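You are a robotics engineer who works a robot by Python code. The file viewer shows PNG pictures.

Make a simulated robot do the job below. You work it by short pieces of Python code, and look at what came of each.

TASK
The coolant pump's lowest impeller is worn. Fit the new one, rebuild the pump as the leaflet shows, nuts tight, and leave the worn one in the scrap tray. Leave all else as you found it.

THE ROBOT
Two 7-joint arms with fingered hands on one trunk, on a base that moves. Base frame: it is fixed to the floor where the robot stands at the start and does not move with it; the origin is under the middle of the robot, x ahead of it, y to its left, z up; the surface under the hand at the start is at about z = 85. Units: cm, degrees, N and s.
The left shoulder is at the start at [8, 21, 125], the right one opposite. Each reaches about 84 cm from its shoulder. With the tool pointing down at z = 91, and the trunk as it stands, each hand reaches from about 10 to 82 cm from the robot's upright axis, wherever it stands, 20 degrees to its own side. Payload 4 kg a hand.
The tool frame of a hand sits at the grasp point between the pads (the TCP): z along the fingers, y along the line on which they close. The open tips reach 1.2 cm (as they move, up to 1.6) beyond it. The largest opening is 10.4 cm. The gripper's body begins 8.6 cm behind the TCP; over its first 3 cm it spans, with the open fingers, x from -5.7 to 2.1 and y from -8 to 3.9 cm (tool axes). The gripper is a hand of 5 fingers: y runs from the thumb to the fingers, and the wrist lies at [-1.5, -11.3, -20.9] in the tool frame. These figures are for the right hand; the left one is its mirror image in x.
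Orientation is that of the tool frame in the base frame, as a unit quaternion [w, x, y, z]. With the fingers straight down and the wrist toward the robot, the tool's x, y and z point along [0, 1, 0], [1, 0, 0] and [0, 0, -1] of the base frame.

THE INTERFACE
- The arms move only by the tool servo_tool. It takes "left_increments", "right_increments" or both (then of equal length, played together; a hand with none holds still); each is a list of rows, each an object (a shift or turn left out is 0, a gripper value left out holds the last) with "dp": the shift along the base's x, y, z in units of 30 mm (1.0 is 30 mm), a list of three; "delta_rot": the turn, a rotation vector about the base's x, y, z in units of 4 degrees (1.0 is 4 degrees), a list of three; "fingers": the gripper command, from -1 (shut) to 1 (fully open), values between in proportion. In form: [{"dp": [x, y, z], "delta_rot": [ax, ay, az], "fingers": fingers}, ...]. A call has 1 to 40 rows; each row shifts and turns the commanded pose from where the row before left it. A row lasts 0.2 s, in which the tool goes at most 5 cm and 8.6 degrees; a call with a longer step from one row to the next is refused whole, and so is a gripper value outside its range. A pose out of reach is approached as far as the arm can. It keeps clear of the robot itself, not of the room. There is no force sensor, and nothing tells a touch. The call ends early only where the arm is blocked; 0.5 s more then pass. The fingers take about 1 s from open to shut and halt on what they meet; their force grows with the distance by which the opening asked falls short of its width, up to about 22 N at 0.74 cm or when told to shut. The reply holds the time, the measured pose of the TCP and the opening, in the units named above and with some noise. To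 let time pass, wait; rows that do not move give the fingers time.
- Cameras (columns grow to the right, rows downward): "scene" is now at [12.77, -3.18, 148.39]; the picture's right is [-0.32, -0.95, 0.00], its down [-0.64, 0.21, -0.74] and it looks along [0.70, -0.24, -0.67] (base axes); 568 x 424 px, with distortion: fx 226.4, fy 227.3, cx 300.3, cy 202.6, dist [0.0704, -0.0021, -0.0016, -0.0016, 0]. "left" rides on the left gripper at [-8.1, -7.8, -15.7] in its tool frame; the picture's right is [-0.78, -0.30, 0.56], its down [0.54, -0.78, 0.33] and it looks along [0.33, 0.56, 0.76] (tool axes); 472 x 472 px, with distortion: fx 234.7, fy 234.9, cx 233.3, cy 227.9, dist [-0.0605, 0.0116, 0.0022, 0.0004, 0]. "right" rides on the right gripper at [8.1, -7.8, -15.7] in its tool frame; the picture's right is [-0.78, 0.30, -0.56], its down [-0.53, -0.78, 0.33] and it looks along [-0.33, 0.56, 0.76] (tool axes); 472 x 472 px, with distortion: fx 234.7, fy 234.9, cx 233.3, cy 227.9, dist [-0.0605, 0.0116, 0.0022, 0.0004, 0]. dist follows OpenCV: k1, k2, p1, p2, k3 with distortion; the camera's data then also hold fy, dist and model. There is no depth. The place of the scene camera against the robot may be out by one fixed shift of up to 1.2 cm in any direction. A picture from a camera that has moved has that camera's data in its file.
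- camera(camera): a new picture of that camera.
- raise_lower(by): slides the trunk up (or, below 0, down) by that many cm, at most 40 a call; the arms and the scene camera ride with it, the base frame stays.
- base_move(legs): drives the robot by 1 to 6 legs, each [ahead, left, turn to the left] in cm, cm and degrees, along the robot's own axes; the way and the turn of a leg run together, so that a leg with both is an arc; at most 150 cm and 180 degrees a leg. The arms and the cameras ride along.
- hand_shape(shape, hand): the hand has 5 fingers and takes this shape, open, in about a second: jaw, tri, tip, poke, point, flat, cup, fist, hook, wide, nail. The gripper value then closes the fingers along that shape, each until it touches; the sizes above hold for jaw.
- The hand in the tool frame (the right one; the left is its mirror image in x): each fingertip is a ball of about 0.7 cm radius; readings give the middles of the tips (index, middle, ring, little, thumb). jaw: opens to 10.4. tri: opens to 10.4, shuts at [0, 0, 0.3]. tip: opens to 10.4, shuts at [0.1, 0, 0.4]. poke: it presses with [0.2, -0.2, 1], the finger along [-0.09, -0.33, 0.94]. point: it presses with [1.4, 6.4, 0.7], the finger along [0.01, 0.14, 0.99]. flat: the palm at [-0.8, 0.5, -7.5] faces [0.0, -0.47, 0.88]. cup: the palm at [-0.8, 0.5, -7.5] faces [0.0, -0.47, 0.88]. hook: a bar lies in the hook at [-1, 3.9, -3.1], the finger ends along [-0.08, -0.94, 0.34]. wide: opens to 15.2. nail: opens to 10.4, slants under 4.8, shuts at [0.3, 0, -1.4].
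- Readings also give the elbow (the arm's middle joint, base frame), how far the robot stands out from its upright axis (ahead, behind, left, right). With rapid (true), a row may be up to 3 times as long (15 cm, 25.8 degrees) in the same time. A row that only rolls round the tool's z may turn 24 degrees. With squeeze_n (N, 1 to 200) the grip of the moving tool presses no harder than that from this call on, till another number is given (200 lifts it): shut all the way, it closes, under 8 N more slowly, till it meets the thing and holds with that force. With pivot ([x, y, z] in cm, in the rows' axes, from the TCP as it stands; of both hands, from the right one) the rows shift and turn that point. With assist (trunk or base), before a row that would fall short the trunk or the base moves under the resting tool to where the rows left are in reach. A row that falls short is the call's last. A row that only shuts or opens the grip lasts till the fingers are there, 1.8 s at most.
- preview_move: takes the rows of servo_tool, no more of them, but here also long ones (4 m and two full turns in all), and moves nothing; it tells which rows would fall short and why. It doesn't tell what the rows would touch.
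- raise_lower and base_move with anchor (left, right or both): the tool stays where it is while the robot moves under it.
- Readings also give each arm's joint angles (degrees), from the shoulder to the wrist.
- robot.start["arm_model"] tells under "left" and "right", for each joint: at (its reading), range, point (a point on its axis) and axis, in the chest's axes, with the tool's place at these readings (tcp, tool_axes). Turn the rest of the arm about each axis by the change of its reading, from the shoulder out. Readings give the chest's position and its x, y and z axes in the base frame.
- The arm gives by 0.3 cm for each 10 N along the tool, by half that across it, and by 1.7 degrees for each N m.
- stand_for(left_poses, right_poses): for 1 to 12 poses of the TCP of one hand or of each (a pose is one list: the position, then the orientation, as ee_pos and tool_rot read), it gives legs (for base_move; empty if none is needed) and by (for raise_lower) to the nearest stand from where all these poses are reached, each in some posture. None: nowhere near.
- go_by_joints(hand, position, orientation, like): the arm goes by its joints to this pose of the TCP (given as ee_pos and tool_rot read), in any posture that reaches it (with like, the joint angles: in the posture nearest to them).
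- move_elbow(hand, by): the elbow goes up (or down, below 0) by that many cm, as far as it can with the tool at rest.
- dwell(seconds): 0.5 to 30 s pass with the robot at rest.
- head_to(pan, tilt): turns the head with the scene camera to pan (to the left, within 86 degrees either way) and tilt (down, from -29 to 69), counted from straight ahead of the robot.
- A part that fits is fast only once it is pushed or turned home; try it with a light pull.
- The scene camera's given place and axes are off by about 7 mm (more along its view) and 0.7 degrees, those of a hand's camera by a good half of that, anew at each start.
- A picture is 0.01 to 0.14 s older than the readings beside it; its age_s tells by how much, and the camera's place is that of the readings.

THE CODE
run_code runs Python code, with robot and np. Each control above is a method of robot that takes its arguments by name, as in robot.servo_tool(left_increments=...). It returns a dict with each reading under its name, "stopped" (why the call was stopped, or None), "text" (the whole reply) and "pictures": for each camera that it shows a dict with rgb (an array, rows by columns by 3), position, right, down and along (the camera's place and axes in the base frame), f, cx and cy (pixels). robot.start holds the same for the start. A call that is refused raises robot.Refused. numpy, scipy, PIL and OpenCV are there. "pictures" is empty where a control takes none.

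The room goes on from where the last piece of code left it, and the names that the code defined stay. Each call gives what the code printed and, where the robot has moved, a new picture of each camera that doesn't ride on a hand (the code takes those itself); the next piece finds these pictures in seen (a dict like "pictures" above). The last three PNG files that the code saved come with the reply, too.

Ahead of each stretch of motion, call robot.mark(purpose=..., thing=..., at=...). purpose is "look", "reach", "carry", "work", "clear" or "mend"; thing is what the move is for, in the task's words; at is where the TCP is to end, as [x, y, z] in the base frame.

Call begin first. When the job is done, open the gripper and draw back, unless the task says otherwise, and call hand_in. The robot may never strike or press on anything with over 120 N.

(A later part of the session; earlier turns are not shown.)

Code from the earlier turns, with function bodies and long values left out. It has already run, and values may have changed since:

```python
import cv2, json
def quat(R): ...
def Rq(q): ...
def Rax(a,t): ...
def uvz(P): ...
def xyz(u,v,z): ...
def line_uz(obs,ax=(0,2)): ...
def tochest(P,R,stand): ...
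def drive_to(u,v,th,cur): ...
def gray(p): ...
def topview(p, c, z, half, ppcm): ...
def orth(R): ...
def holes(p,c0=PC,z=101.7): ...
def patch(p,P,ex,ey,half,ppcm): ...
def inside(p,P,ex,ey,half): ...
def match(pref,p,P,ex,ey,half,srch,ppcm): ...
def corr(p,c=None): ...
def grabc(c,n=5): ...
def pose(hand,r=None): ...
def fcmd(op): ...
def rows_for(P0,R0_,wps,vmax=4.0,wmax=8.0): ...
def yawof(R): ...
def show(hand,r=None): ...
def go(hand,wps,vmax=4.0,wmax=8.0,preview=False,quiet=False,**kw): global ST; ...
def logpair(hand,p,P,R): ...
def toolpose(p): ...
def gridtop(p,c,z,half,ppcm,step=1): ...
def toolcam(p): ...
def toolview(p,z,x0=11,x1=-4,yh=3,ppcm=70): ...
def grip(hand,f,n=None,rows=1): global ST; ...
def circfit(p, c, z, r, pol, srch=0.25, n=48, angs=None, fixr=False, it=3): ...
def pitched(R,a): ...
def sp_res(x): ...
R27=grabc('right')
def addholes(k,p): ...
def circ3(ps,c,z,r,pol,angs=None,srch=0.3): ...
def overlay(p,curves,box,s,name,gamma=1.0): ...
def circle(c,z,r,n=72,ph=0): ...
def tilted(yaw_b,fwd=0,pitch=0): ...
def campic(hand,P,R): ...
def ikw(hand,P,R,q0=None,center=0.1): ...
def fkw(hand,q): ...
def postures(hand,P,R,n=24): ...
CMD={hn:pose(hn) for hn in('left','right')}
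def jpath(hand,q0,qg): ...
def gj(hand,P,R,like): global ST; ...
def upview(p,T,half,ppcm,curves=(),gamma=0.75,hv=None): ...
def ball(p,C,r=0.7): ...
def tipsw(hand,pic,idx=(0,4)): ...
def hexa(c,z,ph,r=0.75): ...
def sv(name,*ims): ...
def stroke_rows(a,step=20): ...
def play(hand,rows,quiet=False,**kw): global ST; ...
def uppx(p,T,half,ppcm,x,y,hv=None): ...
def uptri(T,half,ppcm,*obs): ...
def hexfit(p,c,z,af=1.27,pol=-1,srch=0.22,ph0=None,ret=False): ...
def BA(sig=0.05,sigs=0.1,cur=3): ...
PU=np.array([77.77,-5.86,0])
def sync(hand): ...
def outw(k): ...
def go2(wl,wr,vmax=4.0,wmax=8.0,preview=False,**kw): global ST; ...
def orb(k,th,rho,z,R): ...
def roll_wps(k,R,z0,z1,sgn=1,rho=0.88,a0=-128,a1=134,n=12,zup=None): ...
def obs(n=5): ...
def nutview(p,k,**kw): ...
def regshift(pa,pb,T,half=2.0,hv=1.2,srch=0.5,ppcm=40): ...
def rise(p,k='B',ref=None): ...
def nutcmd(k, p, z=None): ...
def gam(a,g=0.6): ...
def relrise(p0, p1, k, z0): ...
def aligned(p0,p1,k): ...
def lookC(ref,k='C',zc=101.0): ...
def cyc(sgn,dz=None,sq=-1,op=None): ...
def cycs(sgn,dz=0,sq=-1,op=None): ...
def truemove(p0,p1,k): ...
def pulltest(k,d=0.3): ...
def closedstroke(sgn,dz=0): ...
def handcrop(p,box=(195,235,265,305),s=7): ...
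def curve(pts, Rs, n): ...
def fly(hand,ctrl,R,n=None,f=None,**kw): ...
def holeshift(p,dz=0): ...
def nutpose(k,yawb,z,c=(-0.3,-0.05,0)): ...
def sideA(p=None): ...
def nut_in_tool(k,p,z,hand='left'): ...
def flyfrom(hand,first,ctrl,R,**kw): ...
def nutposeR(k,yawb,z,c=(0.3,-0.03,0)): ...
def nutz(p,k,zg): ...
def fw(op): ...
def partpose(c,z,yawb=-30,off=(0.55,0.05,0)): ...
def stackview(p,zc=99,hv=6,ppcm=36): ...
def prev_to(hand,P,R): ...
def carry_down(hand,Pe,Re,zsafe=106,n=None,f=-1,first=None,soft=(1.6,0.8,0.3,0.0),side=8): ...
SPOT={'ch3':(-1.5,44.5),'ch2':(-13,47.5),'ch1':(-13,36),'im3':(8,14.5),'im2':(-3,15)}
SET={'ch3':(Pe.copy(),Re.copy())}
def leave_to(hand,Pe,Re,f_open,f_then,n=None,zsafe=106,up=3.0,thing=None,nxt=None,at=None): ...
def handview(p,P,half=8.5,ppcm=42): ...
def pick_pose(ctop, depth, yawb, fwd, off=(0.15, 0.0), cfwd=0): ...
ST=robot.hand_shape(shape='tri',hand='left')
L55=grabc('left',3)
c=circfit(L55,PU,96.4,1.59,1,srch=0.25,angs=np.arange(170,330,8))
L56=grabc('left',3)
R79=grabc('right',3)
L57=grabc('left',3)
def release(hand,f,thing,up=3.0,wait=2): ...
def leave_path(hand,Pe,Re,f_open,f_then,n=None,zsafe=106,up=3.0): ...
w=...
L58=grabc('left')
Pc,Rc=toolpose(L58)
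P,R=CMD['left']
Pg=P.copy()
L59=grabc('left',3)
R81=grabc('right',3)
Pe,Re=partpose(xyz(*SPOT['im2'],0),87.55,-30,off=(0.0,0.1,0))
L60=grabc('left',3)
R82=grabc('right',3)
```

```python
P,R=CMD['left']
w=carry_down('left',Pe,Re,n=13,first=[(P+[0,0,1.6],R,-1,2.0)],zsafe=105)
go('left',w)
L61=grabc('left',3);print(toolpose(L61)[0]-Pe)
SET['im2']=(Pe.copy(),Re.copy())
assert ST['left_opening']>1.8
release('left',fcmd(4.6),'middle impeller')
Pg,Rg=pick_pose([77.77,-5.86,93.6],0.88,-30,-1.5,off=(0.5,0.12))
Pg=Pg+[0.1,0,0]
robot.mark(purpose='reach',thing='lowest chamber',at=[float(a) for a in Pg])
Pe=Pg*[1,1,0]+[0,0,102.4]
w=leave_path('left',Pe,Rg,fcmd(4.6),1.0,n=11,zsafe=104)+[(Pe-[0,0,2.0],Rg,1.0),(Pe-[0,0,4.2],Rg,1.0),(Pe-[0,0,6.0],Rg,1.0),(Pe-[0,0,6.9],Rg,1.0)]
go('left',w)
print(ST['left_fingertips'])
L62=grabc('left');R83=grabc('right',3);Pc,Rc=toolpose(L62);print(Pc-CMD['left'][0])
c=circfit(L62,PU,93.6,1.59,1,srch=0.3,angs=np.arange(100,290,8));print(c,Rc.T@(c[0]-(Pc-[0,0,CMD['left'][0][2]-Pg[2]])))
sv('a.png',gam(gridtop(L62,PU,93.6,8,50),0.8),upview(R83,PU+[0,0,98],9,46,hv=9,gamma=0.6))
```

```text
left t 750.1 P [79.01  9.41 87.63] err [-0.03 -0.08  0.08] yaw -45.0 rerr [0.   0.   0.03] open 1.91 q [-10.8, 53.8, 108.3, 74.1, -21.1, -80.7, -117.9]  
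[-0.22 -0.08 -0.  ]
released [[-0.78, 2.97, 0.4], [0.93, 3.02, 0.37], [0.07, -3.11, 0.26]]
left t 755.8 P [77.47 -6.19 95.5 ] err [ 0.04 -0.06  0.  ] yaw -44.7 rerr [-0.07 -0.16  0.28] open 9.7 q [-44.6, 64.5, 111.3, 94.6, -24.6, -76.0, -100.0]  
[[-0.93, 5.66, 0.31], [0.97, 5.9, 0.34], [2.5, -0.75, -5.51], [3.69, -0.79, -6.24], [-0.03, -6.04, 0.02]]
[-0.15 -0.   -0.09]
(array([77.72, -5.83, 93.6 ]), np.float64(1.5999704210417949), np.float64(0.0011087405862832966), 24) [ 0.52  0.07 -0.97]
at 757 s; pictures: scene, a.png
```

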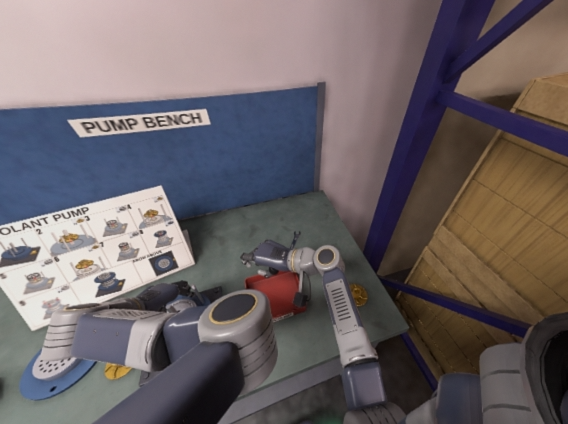

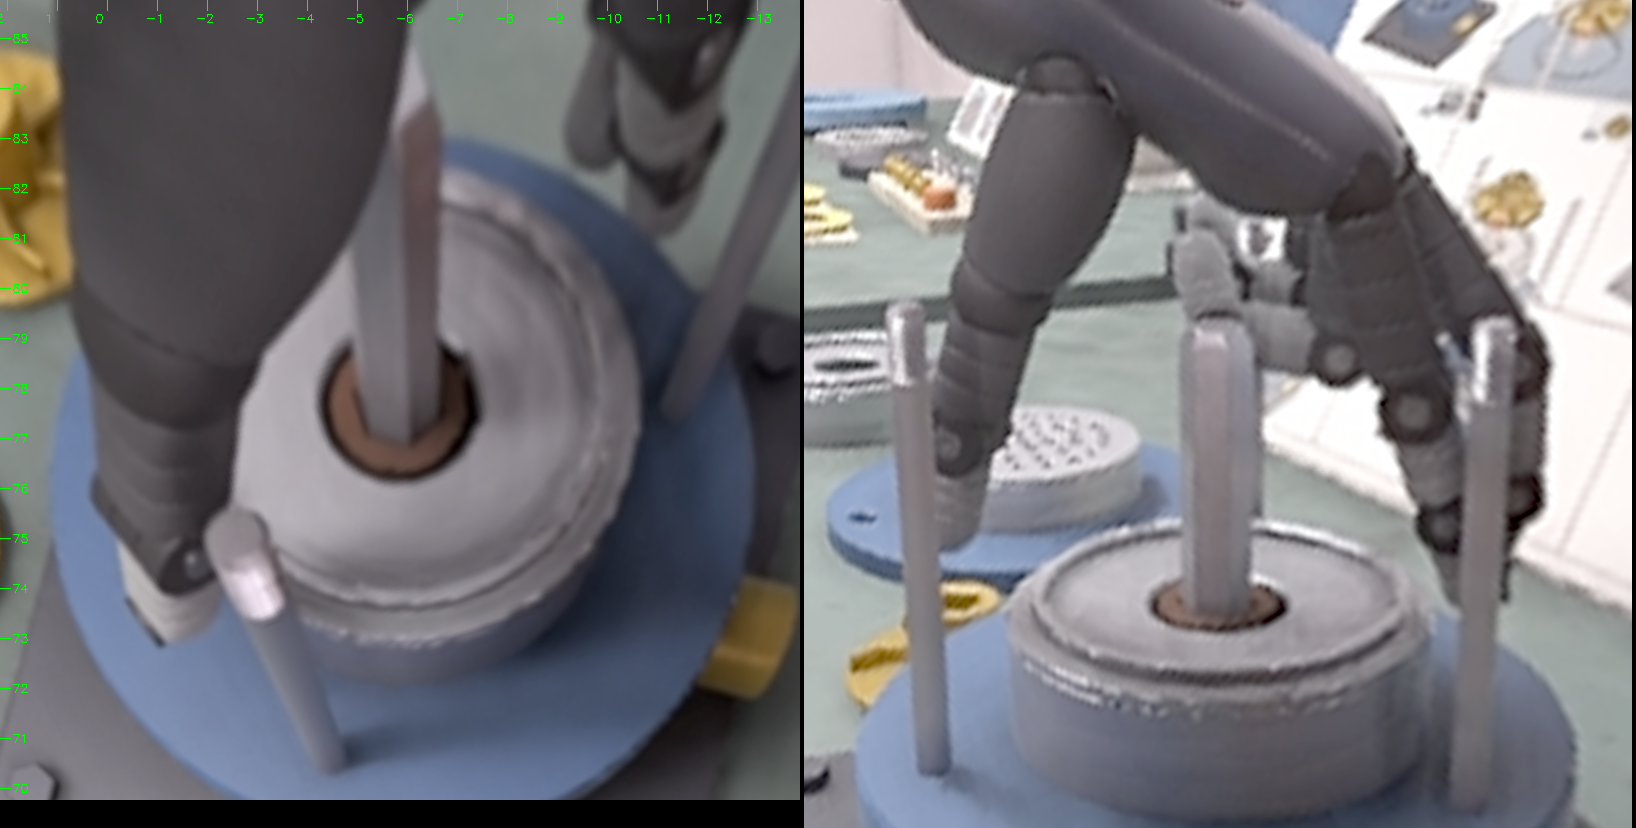

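```python
Pg=Pg+Rg@np.array([0,-0.1,0])*[1,1,0]+[0,0,0.07]
go('left',[(Pg+[0,0,1.6],Rg,1.0),(Pg+[0,0,0.6],Rg,1.0),(Pg,Rg,1.0)],quiet=True)
print(ST['left_fingertips'])
grip('left',-1,200)
play('left',[{'dp':[0,0,0],'fingers':-1.0}]*3,quiet=True)
print(ST['left_fingertips'],ST['left_opening'])
L63=grabc('left',3);R84=grabc('right',3);Pc,Rc=toolpose(L63);print(Pc-Pg)
c=circfit(L63,PU,93.6,1.59,1,srch=0.3,angs=np.arange(170,300,8));print(c,Rc.T@(c[0]-Pc))
sv('a.png',upview(R84,PU+[0,0,96],8.5,55,hv=7,gamma=0.5),cv2.resize(gam(L63['rgb'][190:360,160:330],0.7),None,fx=4,fy=4,interpolation=cv2.INTER_CUBIC))
```

```text
[[-0.92, 5.87, 0.24], [0.97, 5.9, 0.34], [2.5, -0.75, -5.51], [3.69, -0.79, -6.24], [-0.03, -6.04, 0.02]]
left t 761.6 P [77.14 -6.12 92.8 ] err [-0.22 -0.06  0.01] yaw -44.8 rerr [-0.39 -0.29  0.18] open 9.46 q [-43.9, 62.3, 113.8, 91.4, -21.9, -73.5, -101.9]  
[-0.91, 5.72, 0.33] [0.01, -5.02, 0.35]
[[-0.91, 5.72, 0.33], [0.89, 5.48, 0.46], [2.54, -0.64, -6.49], [3.72, -0.59, -7.02], [0.01, -5.02, 0.35]] 9.45
[-0.33 -0.13  0.17]
(array([77.69, -5.92, 93.6 ]), np.float64(1.5449943248439924), np.float64(0.01268077579204041), 17) [ 0.66  0.27 -0.65]
at 763 s; pictures: scene, a.png
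```

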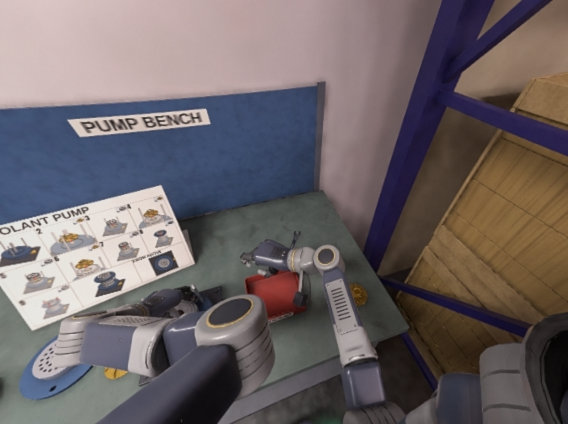

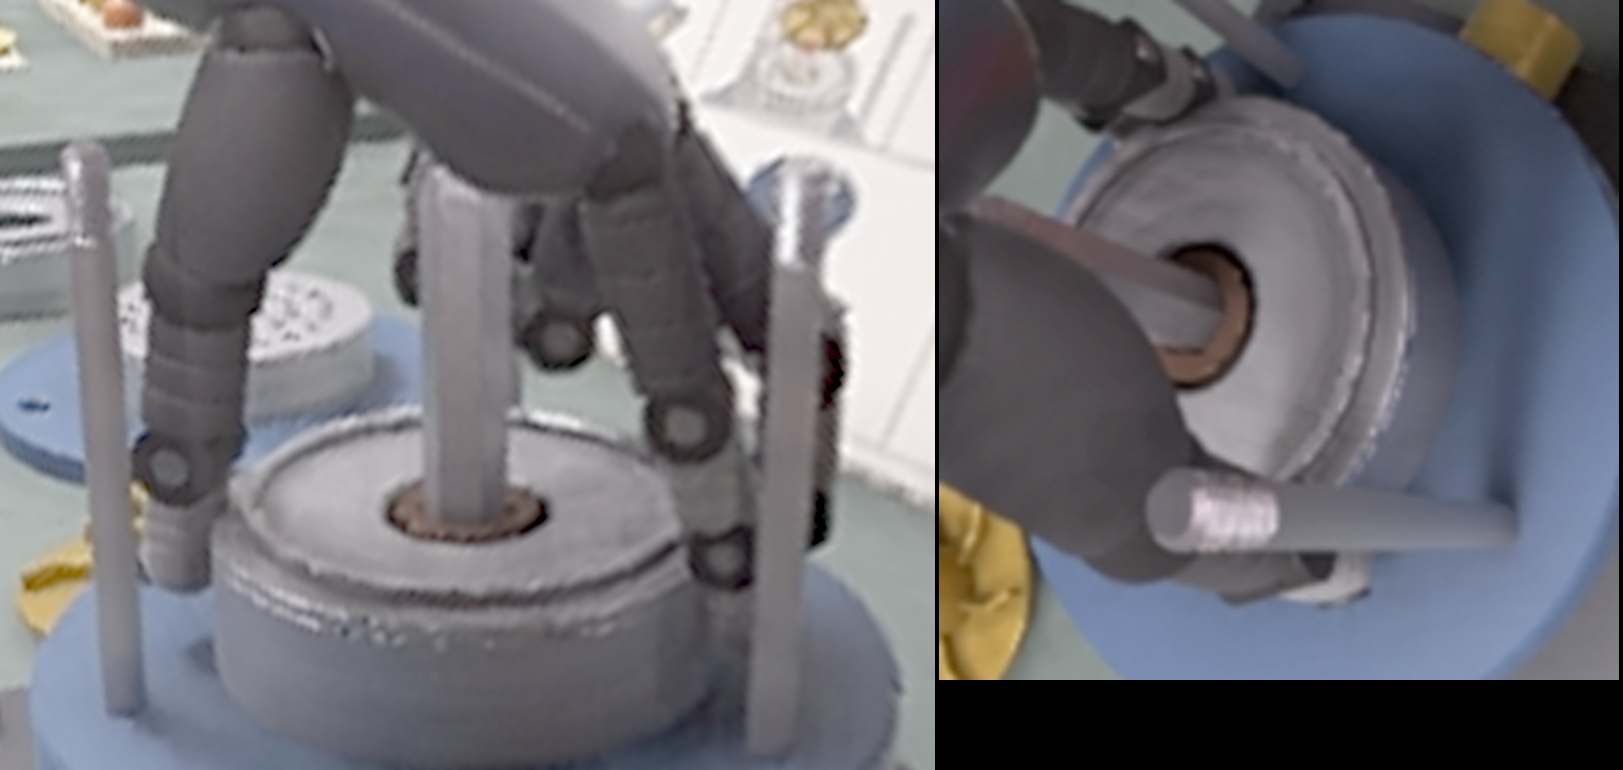

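```python
P,R=CMD['left']
Pg=P+R@np.array([0.08,0.33,0])*[1,1,0]+[0,0,-0.1]
robot.mark(purpose='mend',thing='lowest chamber',at=[float(a) for a in Pg])
play('left',[{'dp':[0,0,0],'fingers':1.0}]*2,quiet=True)
go('left',[(Pg,R,1.0),(Pg,R,1.0)],quiet=True);print(ST['left_fingertips'])
grip('left',-1,200)
go('left',[(Pg+R@np.array([0,-0.08,0]),R,-1),(Pg+R@np.array([0,-0.16,0]),R,-1),(Pg+R@np.array([0,-0.16,0]),R,-1)],quiet=True)
print(ST['left_fingertips'],ST['left_opening'])
L64=grabc('left',3);R85=grabc('right',3);Pc,Rc=toolpose(L64);print(Pc-Pg)
c=circfit(L64,PU,93.6,1.59,1,srch=0.3,angs=np.arange(170,300,8),fixr=True);print(c,Rc.T@(c[0]-Pc))
sv('a.png',upview(R85,PU+[0,0,96],8.5,55,hv=7,gamma=0.5),cv2.resize(gam(L64['rgb'][190:360,160:330],0.7),None,fx=4,fy=4,interpolation=cv2.INTER_CUBIC))
```

```text
[[-0.98, 5.79, 0.33], [0.91, 5.85, 0.42], [2.45, -0.49, -6.49], [3.72, -0.59, -7.02], [-0.07, -5.62, 0.23]]
left t 769.9 P [77.55 -6.38 92.64] err [-0.1  -0.15 -0.05] yaw -44.8 rerr [0.1  0.04 0.18] open 9.59 q [-43.9, 62.3, 113.5, 90.3, -22.6, -72.5, -101.1]  
[-0.89, 5.22, 0.39] [-0.07, -5.72, 0.21]
[[-0.95, 4.97, 0.42], [0.95, 5.25, 0.45], [2.47, -0.48, -6.47], [3.65, -0.63, -6.99], [0.03, -5.33, 0.34]] 8.95
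[-0.49 -0.05 -0.18]
(array([77.58, -5.83, 93.6 ]), 1.59, np.float64(0.015042565962695154), 17) [ 0.62 -0.06 -1.09]
at 771 s; pictures: scene, a.png
```

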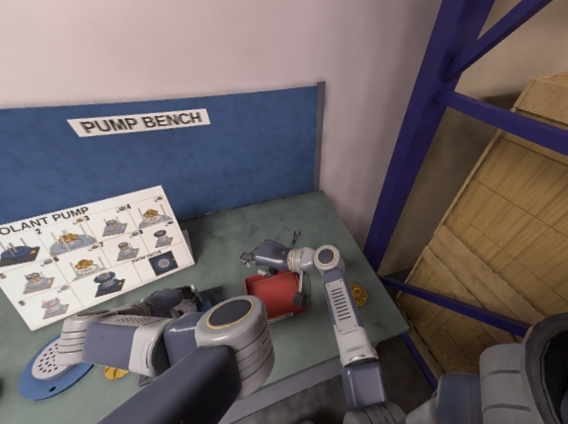

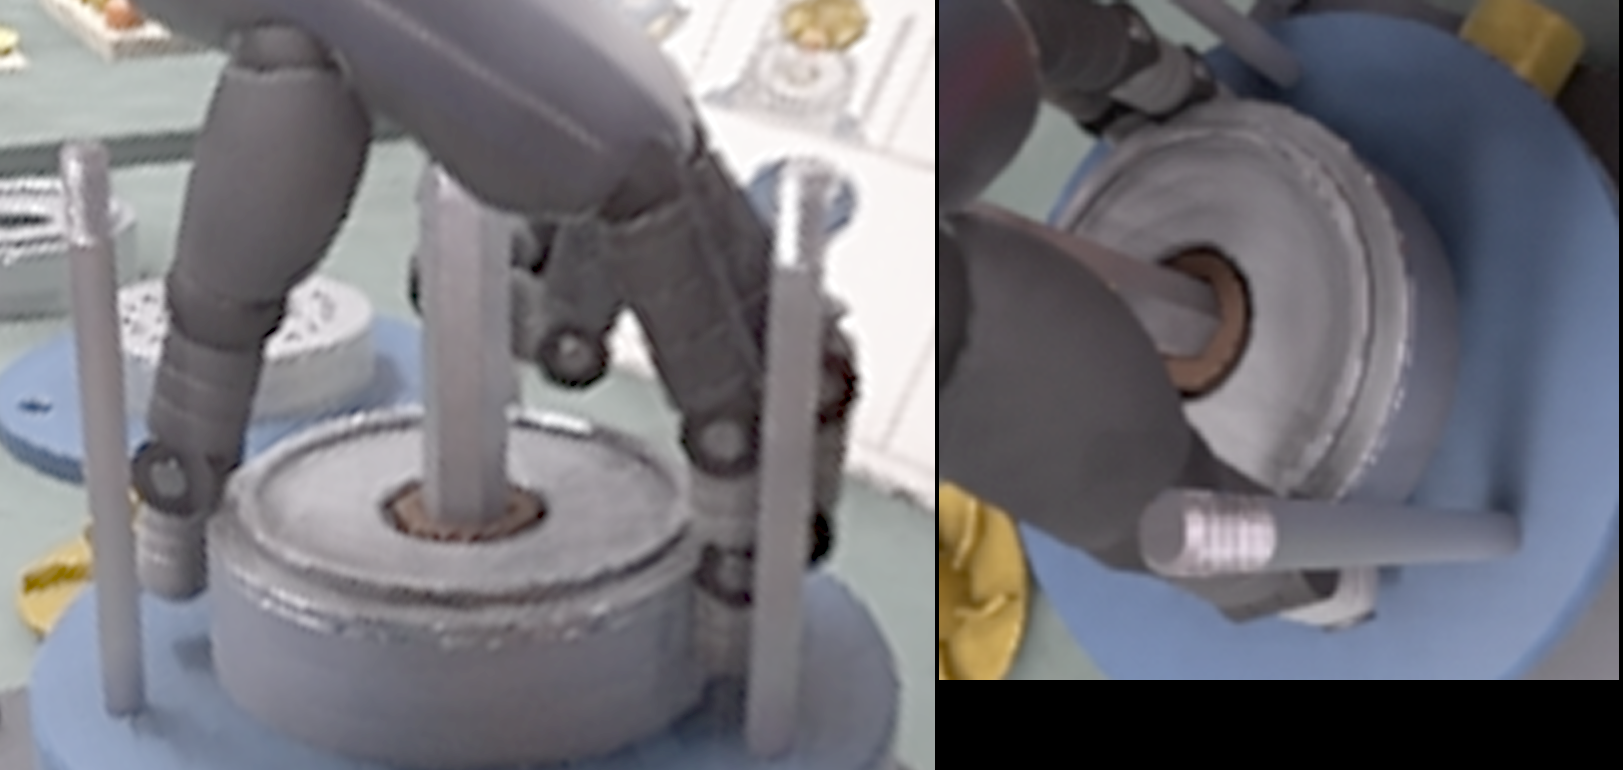

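```python
P,R=CMD['left']
P1=P+R@np.array([0,-0.2,0])*[1,1,0]
Pe,Re=pick_pose(xyz(*SPOT['ch1'],87.85),1.0,20,-1.5,off=(0.55,0.2))
robot.mark(purpose='carry',thing='lowest chamber',at=[float(a) for a in Pe])
go('left',[(P1,R,-1),(P1,R,-1)],quiet=True);print(ST['left_fingertips'],ST['left_opening'])
go('left',[(P1+[0,0,0.6],R,-1,0.3),(P1+[0,0,1.8],R,-1,0.6),(P1+[0,0,3.6],R,-1,0.9)],quiet=True)
print(ST['left_fingertips'],ST['left_opening'])
L65=grabc('left',3);R86=grabc('right',3)
sv('a.png',upview(R86,PU+[0,0,96],8.5,55,hv=7,gamma=0.5),cv2.resize(gam(L65['rgb'][190:360,160:330],0.7),None,fx=4,fy=4,interpolation=cv2.INTER_CUBIC))
```

```text
[[-0.9, 5.14, 0.37], [0.92, 5.3, 0.33], [2.51, -0.43, -6.49], [3.65, -0.63, -6.99], [-0.02, -5.4, 0.19]] 9.21
[[-0.96, 4.99, 0.39], [0.88, 5.27, 0.4], [2.51, -0.43, -6.49], [3.65, -0.63, -6.99], [-0.03, -5.46, 0.37]] 9.11
at 774 s; pictures: scene, a.png
```

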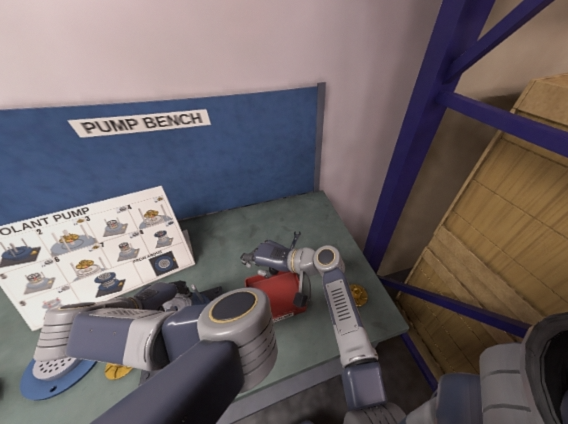

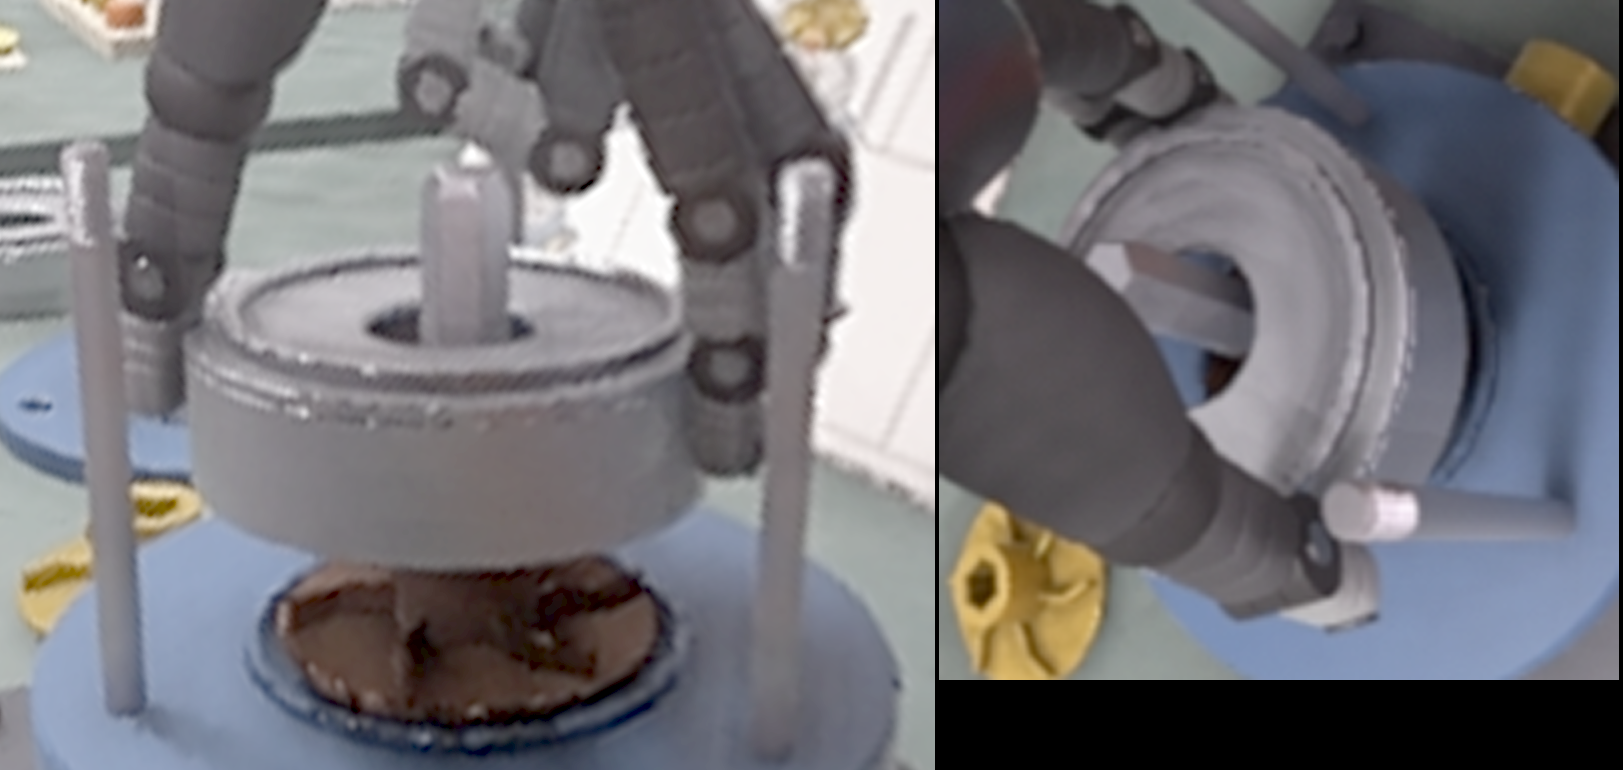

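```python
P,R=CMD['left']
Pe,Re=pick_pose(xyz(*SPOT['ch1'],87.85),0.9,-30,-1.5,off=(0.6,0.0));Pe[2]=87.05
yy=tilted(-30)[:,1]
robot.mark(purpose='carry',thing='lowest chamber',at=[float(a) for a in Pe])
w=carry_down('left',Pe,Re,n=20,first=[(P+[0,0,2.4]+0.2*yy,R,-1,1.2),(P*[1,1,0]+[0,0,104.6]+0.2*yy,R,-1,1.5)])
go('left',w)
print(ST['left_fingertips'],ST['left_opening'])
L66=grabc('left',3);R87=grabc('right');print(toolpose(L66)[0]-Pe)
SET['ch1']=(Pe.copy(),Re.copy())
sv('a.png',upview(R87,PU+[0,0,95],8.5,55,hv=7,gamma=0.6),cv2.resize(gam(L66['rgb'][150:400,130:380],0.7),None,fx=3,fy=3,interpolation=cv2.INTER_CUBIC))
```

```text
left t 781.1 P [74.43 32.11 86.86] err [-0.04  0.25 -0.19] yaw -44.7 rerr [-0.01 -0.01  0.28] open 9.08 q [38.3, 55.0, 90.4, 44.8, -33.5, -85.7, -127.4]  
[[-0.97, 4.9, 0.32], [0.84, 5.1, 0.42], [2.51, -0.43, -6.49], [3.65, -0.63, -6.99], [0.0, -5.52, 0.27]] 9.08
[-0.26  0.31 -0.1 ]
at 781 s; pictures: scene, a.png
```

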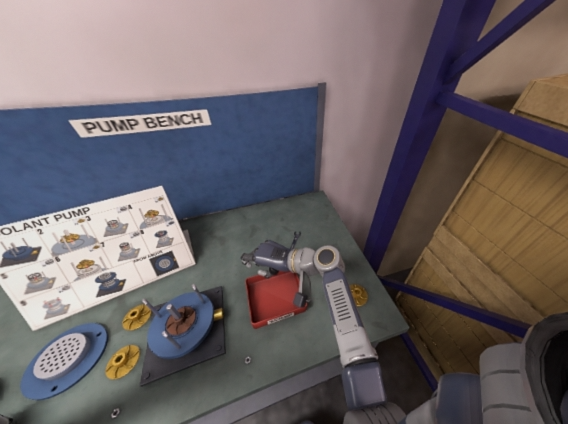

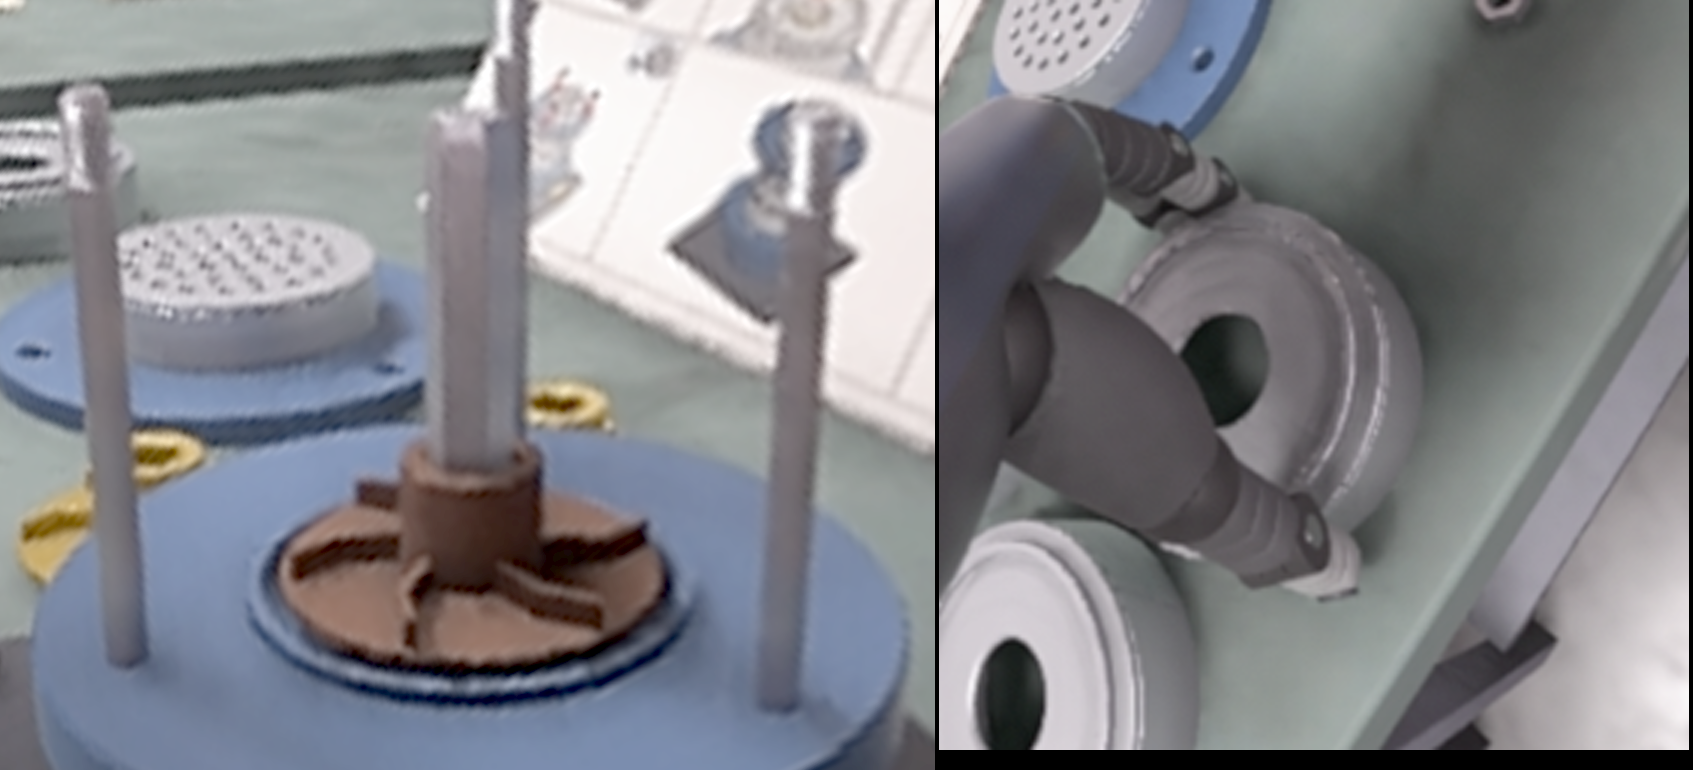

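```python
Pg,Rg=partpose(PU,93.35,30,off=(0.0,0.1,0))
robot.mark(purpose='reach',thing='worn impeller',at=[float(a) for a in Pg])
Pe=Pg*[1,1,0]+[0,0,102.6]
P,R=CMD['right'];print(P,ST['right_ee_pos'])
w=fly('right',[P+[0,2,7],Pe+[0,-4,7],Pe+[0,0,3],Pe],Rg,n=12,f=fcmd(5))
print(np.round([uvz(a[0]) for a in w],1))
go('right',w+[(Pg,Rg)],preview=True)
for uv,yb in (((1,-26.5),30),((1,-26.5),10),((-6.5,-53),0),((-6.5,-53),-20),((-6.5,-53),30)):
    P_,R_=partpose(xyz(*uv,0),87.6,yb,off=(0,0.1,0));print(uv,yb,prev_to('right',P_,R_)[:150])
```

```text
[ 75.82 -27.64  99.88] [75.85, -27.68, 99.99]
[[  3.3 -21.1 101.1]
 [  3.1 -19.9 102.7]
 [  2.7 -17.7 104.3]
 [  2.2 -14.8 105.7]
 [  1.6 -11.3 106.6]
 [  1.   -7.8 106.9]
 [  0.5  -4.9 106.6]
 [  0.1  -2.6 105.9]
 [ -0.2  -1.2 104.9]
 [ -0.4  -0.5 104. ]
 [ -0.4  -0.2 103.2]
 [ -0.4  -0.2 102.6]]
15 every row is in reach
right fingertips at the last pose, as now bent (base frame): [[79.4, -5.1, 94.8], [77.5, -6.9, 98.2], [77.6, -8.5, 99.0], [77.9, -9.7, 99.6], [75.8, -6.2, 94.9]]
(1, -26.5) 30 every row is in reach
(1, -26.5) 10 every row is in reach
(-6.5, -53) 0 every row is in reach
(-6.5, -53) -20 every row is in reach
(-6.5, -53) 30 every row is in reach
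at 781 s; pictures: scene
```

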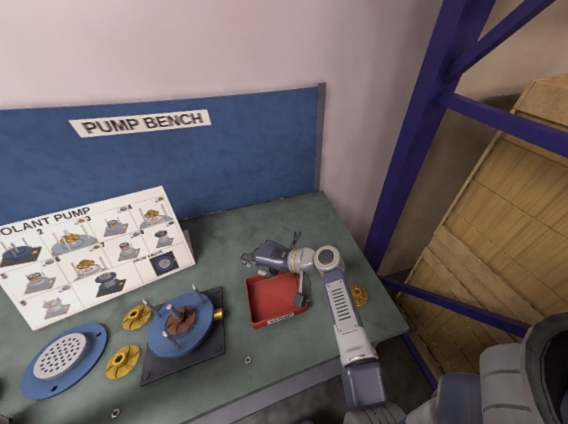

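```python
ST=robot.hand_shape(shape='tri',hand='right')
go('right',w+[(Pe-[0,0,1.5],Rg,fcmd(5)),(Pe-[0,0,2.4],Rg,fcmd(5))])
print(ST['right_fingertips'],ST['left_fingertips'],ST['left_ee_pos'])
R88=grabc('right');Pc,Rc=toolpose(R88);print(Pc-CMD['right'][0])
sv('a.png',gam(gridtop(R88,PU,93.7,7,55),0.8),gam(gridtop(R88,PU,100.1,3,128),0.8))
```

```text
right t 785.3 P [ 77.68  -5.93 100.25] err [ 0.01 -0.04  0.05] yaw 15.0 rerr [0.07 0.09 0.02] open 4.91 q [-66.9, 42.8, 36.4, 65.2, -27.1, -63.9, 4.9]  
[[0.9, 3.18, 0.34], [-0.97, 3.2, 0.33], [-2.49, -0.67, -5.5], [-3.52, -0.76, -6.24], [-0.04, -3.17, 0.25]] [[-0.83, 4.76, 0.37], [0.84, 5.1, 0.42], [2.51, -0.43, -6.49], [3.65, -0.63, -6.99], [-0.04, -5.58, 0.27]] [74.47, 32.11, 86.86]
[-0.02 -0.04  0.09]
at 785 s; pictures: scene, a.png
```

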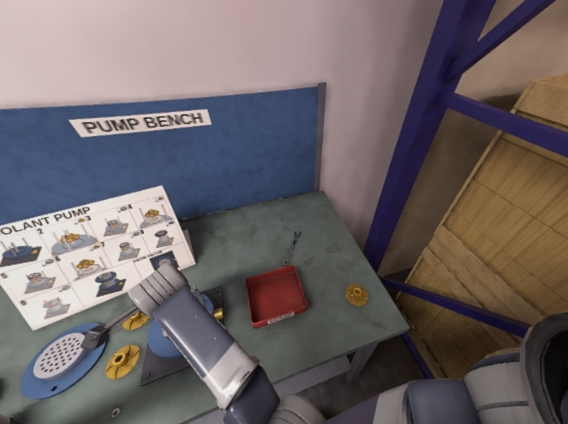

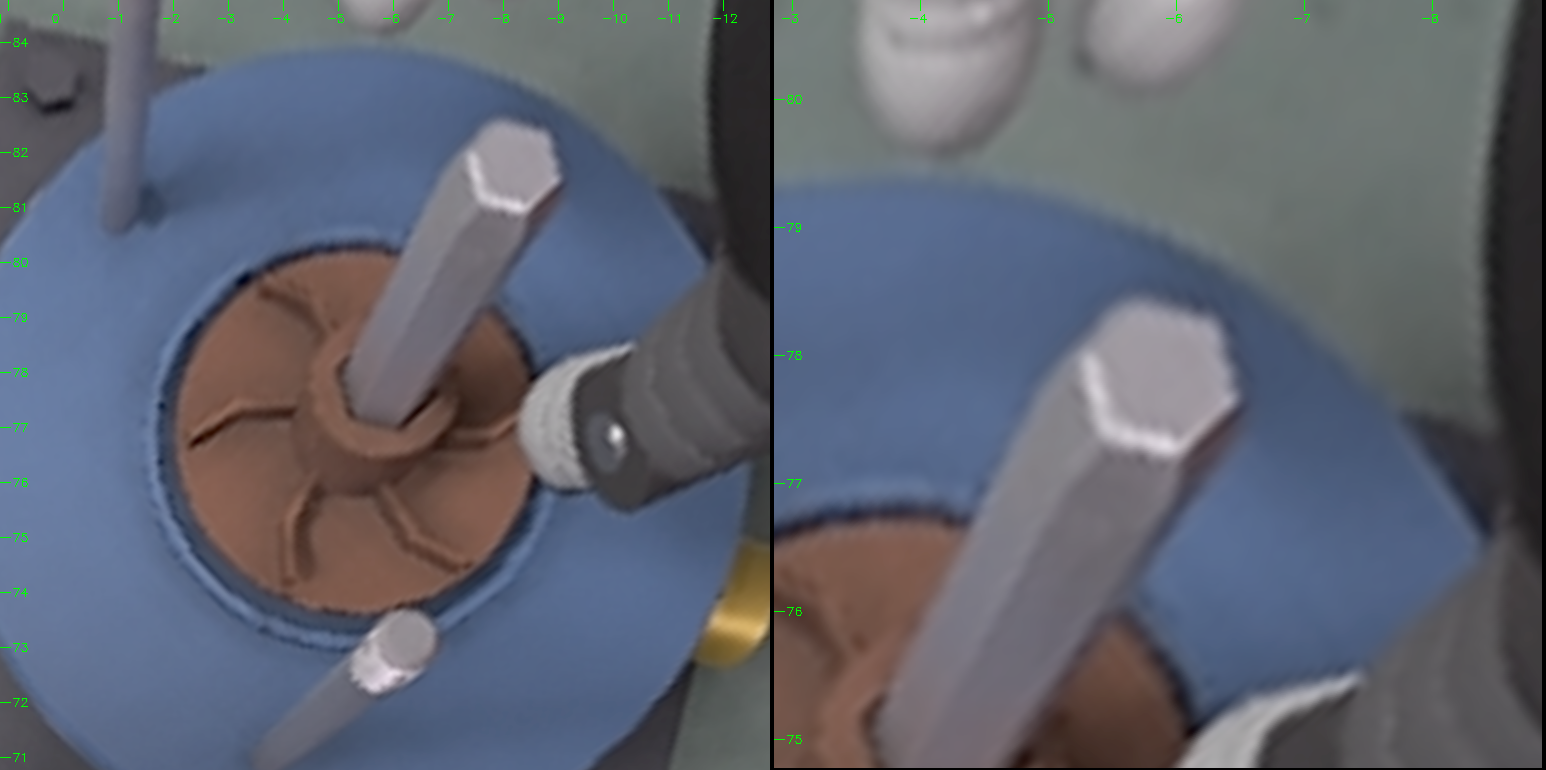

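```python
P,R=CMD['right']
Pg=P+R@np.array([0.05,0.03,0]);Pg[2]=93.3
go('right',[(Pg+[0,0,2.5],R,fcmd(4.8),2.2),(Pg+[0,0,1.0],R,fcmd(4.6),1.5),(Pg,R,fcmd(4.2),1.0)],quiet=True)
grip('right',-1,15)
assert 1.8<ST['right_opening']<2.8
R89=grabc('right',3);print(toolpose(R89)[0]-Pg)
RSEAT=(Pg.copy(),R.copy())
Pe,Re=partpose(xyz(1,-26.5,0),88.0,20,off=(0.0,0.1,0))
robot.mark(purpose='carry',thing='worn impeller',at=[float(a) for a in Pe])
go('right',[(Pg+[0,0,0.8],R,-1,0.4),(Pg+[0,0,2.4],R,-1,0.8),(Pg+[0,0,10.2],R,-1,1.3)])
print(ST['right_fingertips'])
R90=grabc('right')
sv('a.png',*[cv2.resize(gam(p['rgb'][190:360,130:300],0.7),None,fx=5,fy=5,interpolation=cv2.INTER_CUBIC) for p in (R89,R90)])
```

```text
right t 788.4 P [77.72 -5.72 93.4 ] err [0.03 0.11 0.1 ] yaw 15.0 rerr [0.07 0.09 0.02] open 2.12 q [-65.0, 39.7, 35.9, 55.4, -27.1, -52.6, 8.7]  
[0.91, 1.64, 0.42] [0.05, -1.81, 0.29]
[ 0.14  0.15 -0.01]
right t 790.9 P [ 77.92  -5.57 103.43] err [ 0.23  0.26 -0.07] yaw 15.0 rerr [0.07 0.09 0.02] open 1.94 q [-66.6, 45.5, 35.1, 67.5, -27.7, -68.7, 4.1]  
[[0.94, 1.54, 0.33], [-0.91, 1.82, 0.37], [-2.59, -0.51, -6.61], [-3.74, -0.52, -7.09], [0.05, -1.72, 0.28]]
at 791 s; pictures: scene, a.png
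```

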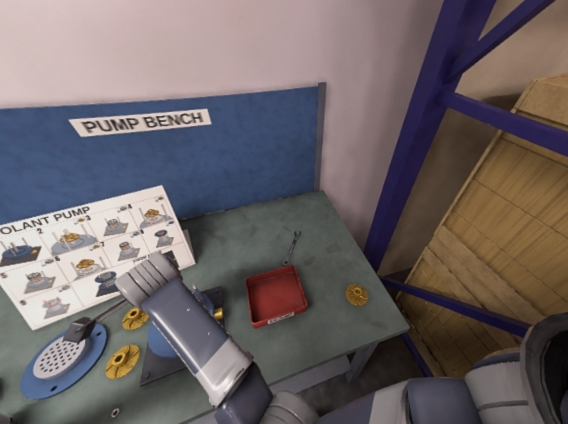

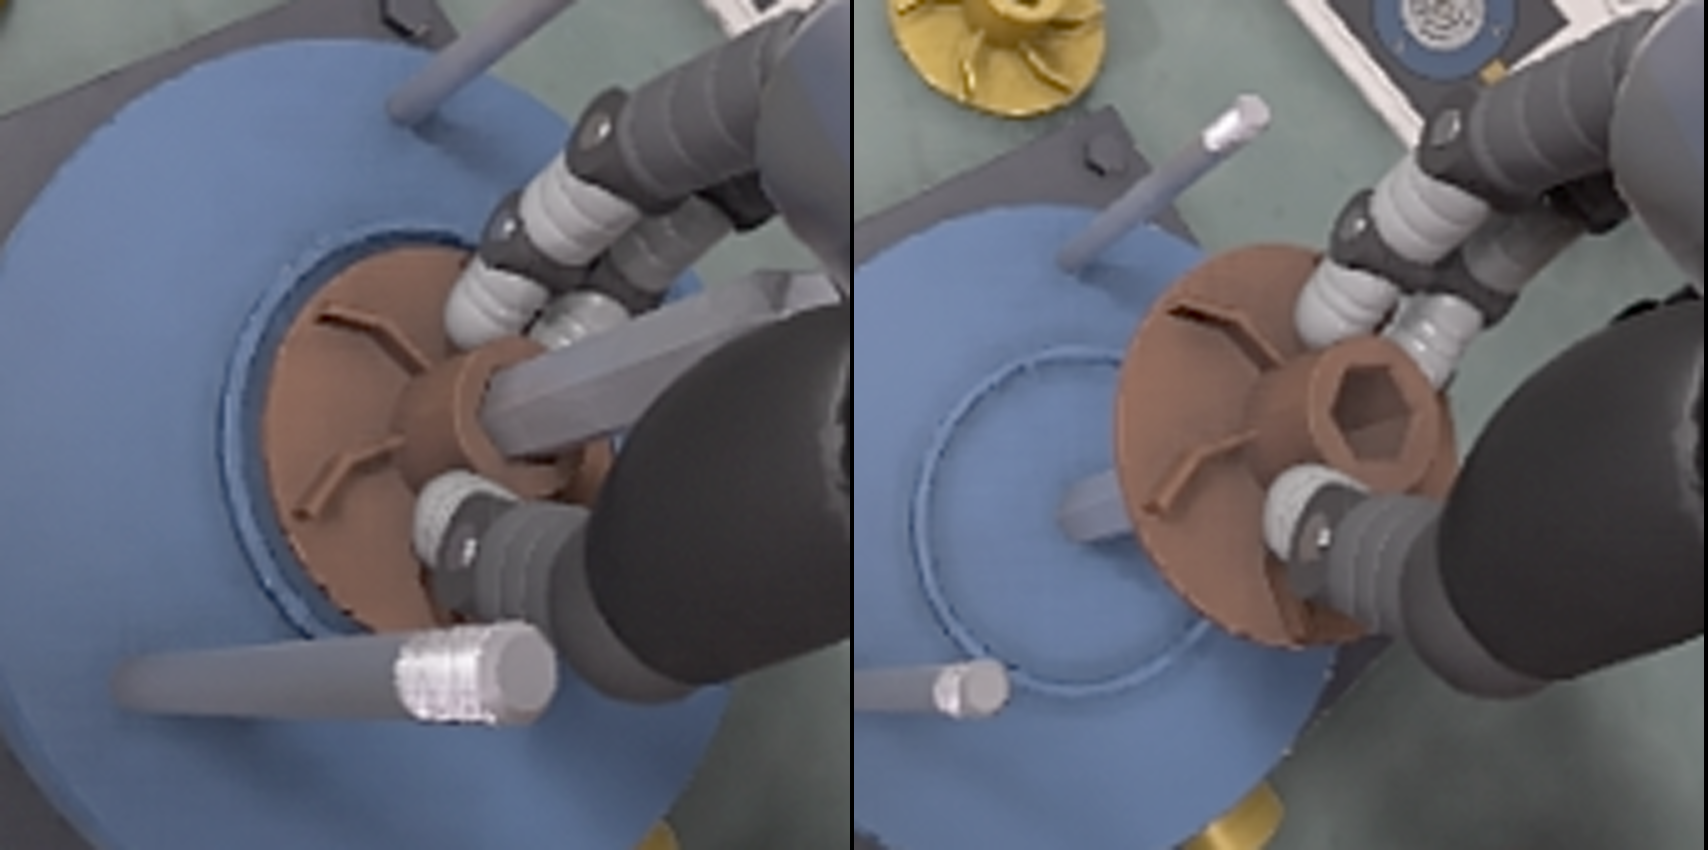

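```python
IMPREFR=R90
print(R27['position'])
a=gridtop(R27,[58,-55],87.85,5,80);b=gridtop(R27,[58,-55],85.35,5,80)
sv('a.png',gam(a,0.8),gam(b,0.8))
Pc,Rc=toolpose(R90)
sv('b.png',gam(gridtop(R90,Pc,Pc[2]+0.35,5,80),0.8),gam(gridtop(R90,Pc,Pc[2]-1.7,5,80),0.8));print(Pc)
```

```text
[ 57.18 -53.96 123.04]
[ 78.03  -5.64 103.47]
at 791 s; pictures: a.png, b.png
```

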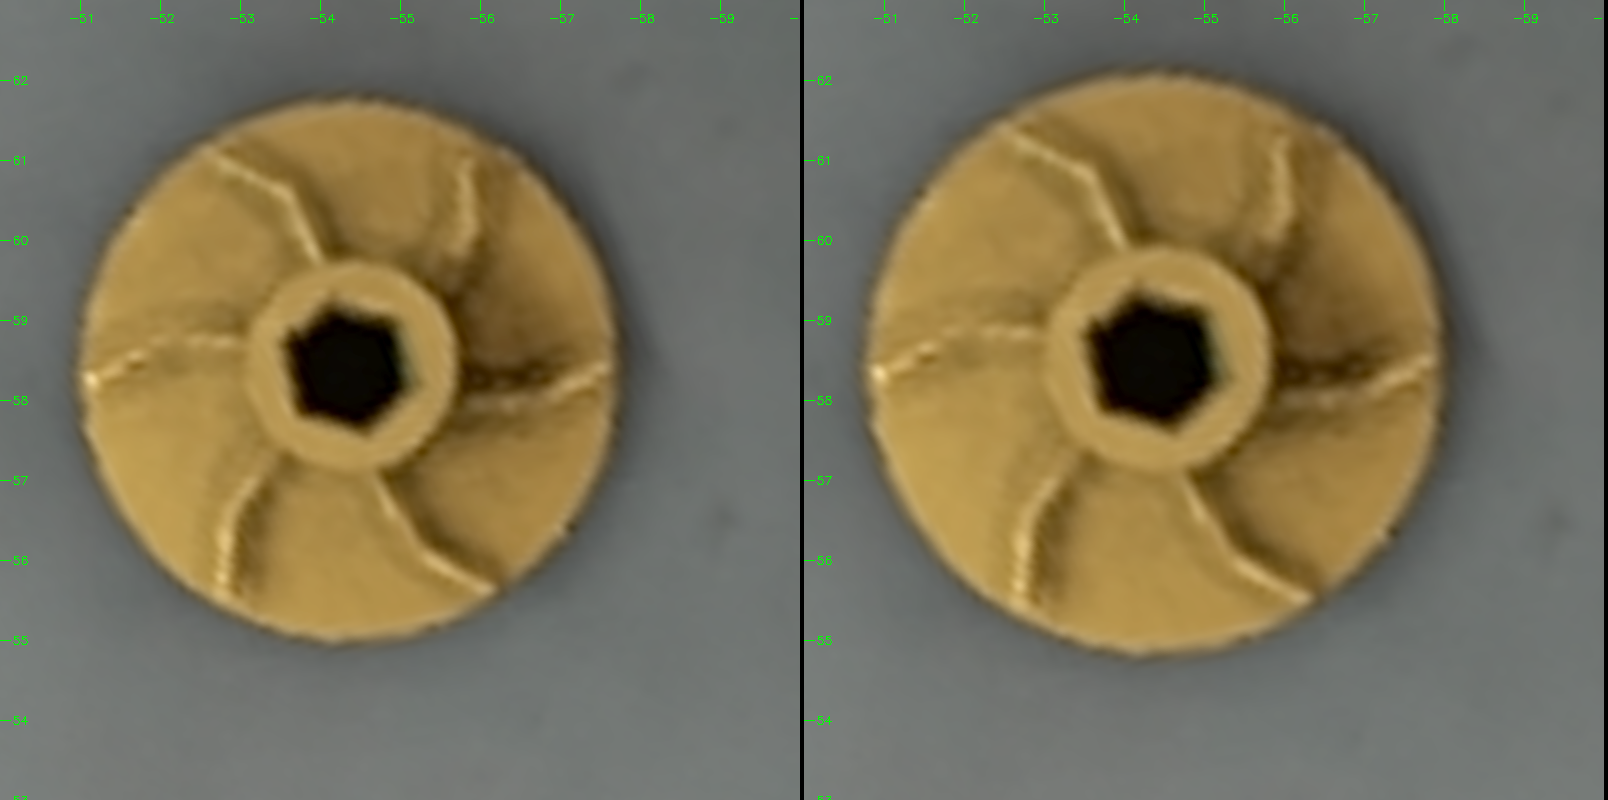

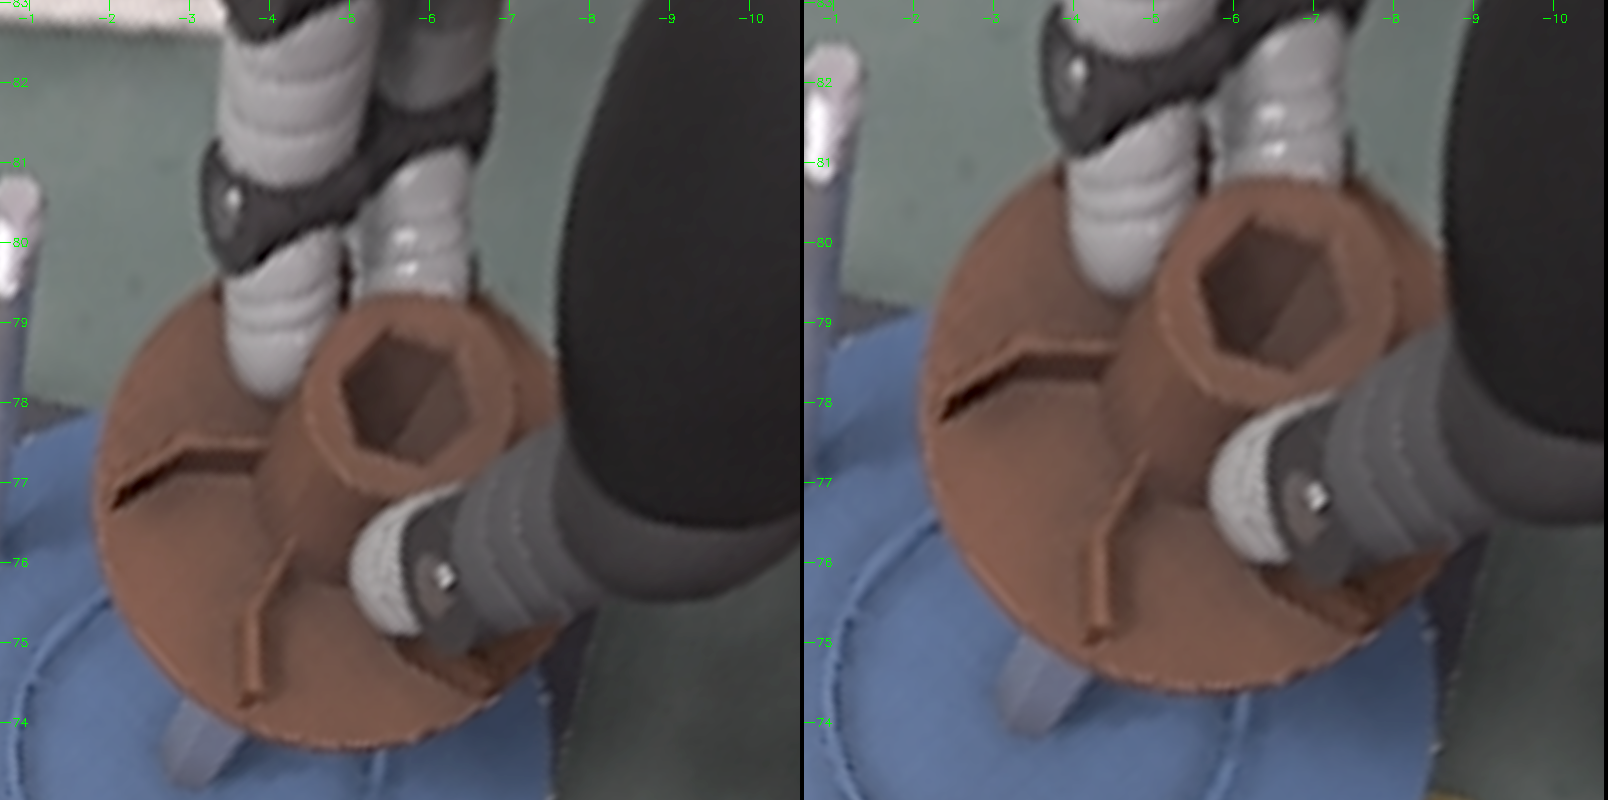

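```python
P,R=CMD['right']
Pe,Re=partpose(xyz(1,-26.5,0),88.0,30,off=(0.0,0.1,0))
robot.mark(purpose='carry',thing='worn impeller',at=[float(a) for a in Pe])
w=carry_down('right',Pe,Re,n=14,first=[(P+[0,0,1.5],R,-1,2.0)],zsafe=104,soft=(1.8,0.9,0.3,0))
go('right',w)
R91=grabc('right',3);print(toolpose(R91)[0]-Pe,ST['right_fingertips'])
sv('a.png',cv2.resize(gam(R91['rgb'],0.7),None,fx=2,fy=2,interpolation=cv2.INTER_CUBIC))
```

```text
right t 795.3 P [ 72.29 -31.75  88.06] err [ 0.15 -0.02  0.06] yaw 15.0 rerr [0.07 0.09 0.02] open 1.96 q [-54.2, 13.8, 51.2, 80.4, 7.5, -56.2, -30.9]  
[ 0.2   0.07 -0.04] [[0.94, 1.54, 0.33], [-0.91, 1.82, 0.37], [-2.53, -0.41, -6.6], [-3.74, -0.52, -7.09], [0.05, -1.72, 0.28]]
at 795 s; pictures: scene, a.png
```

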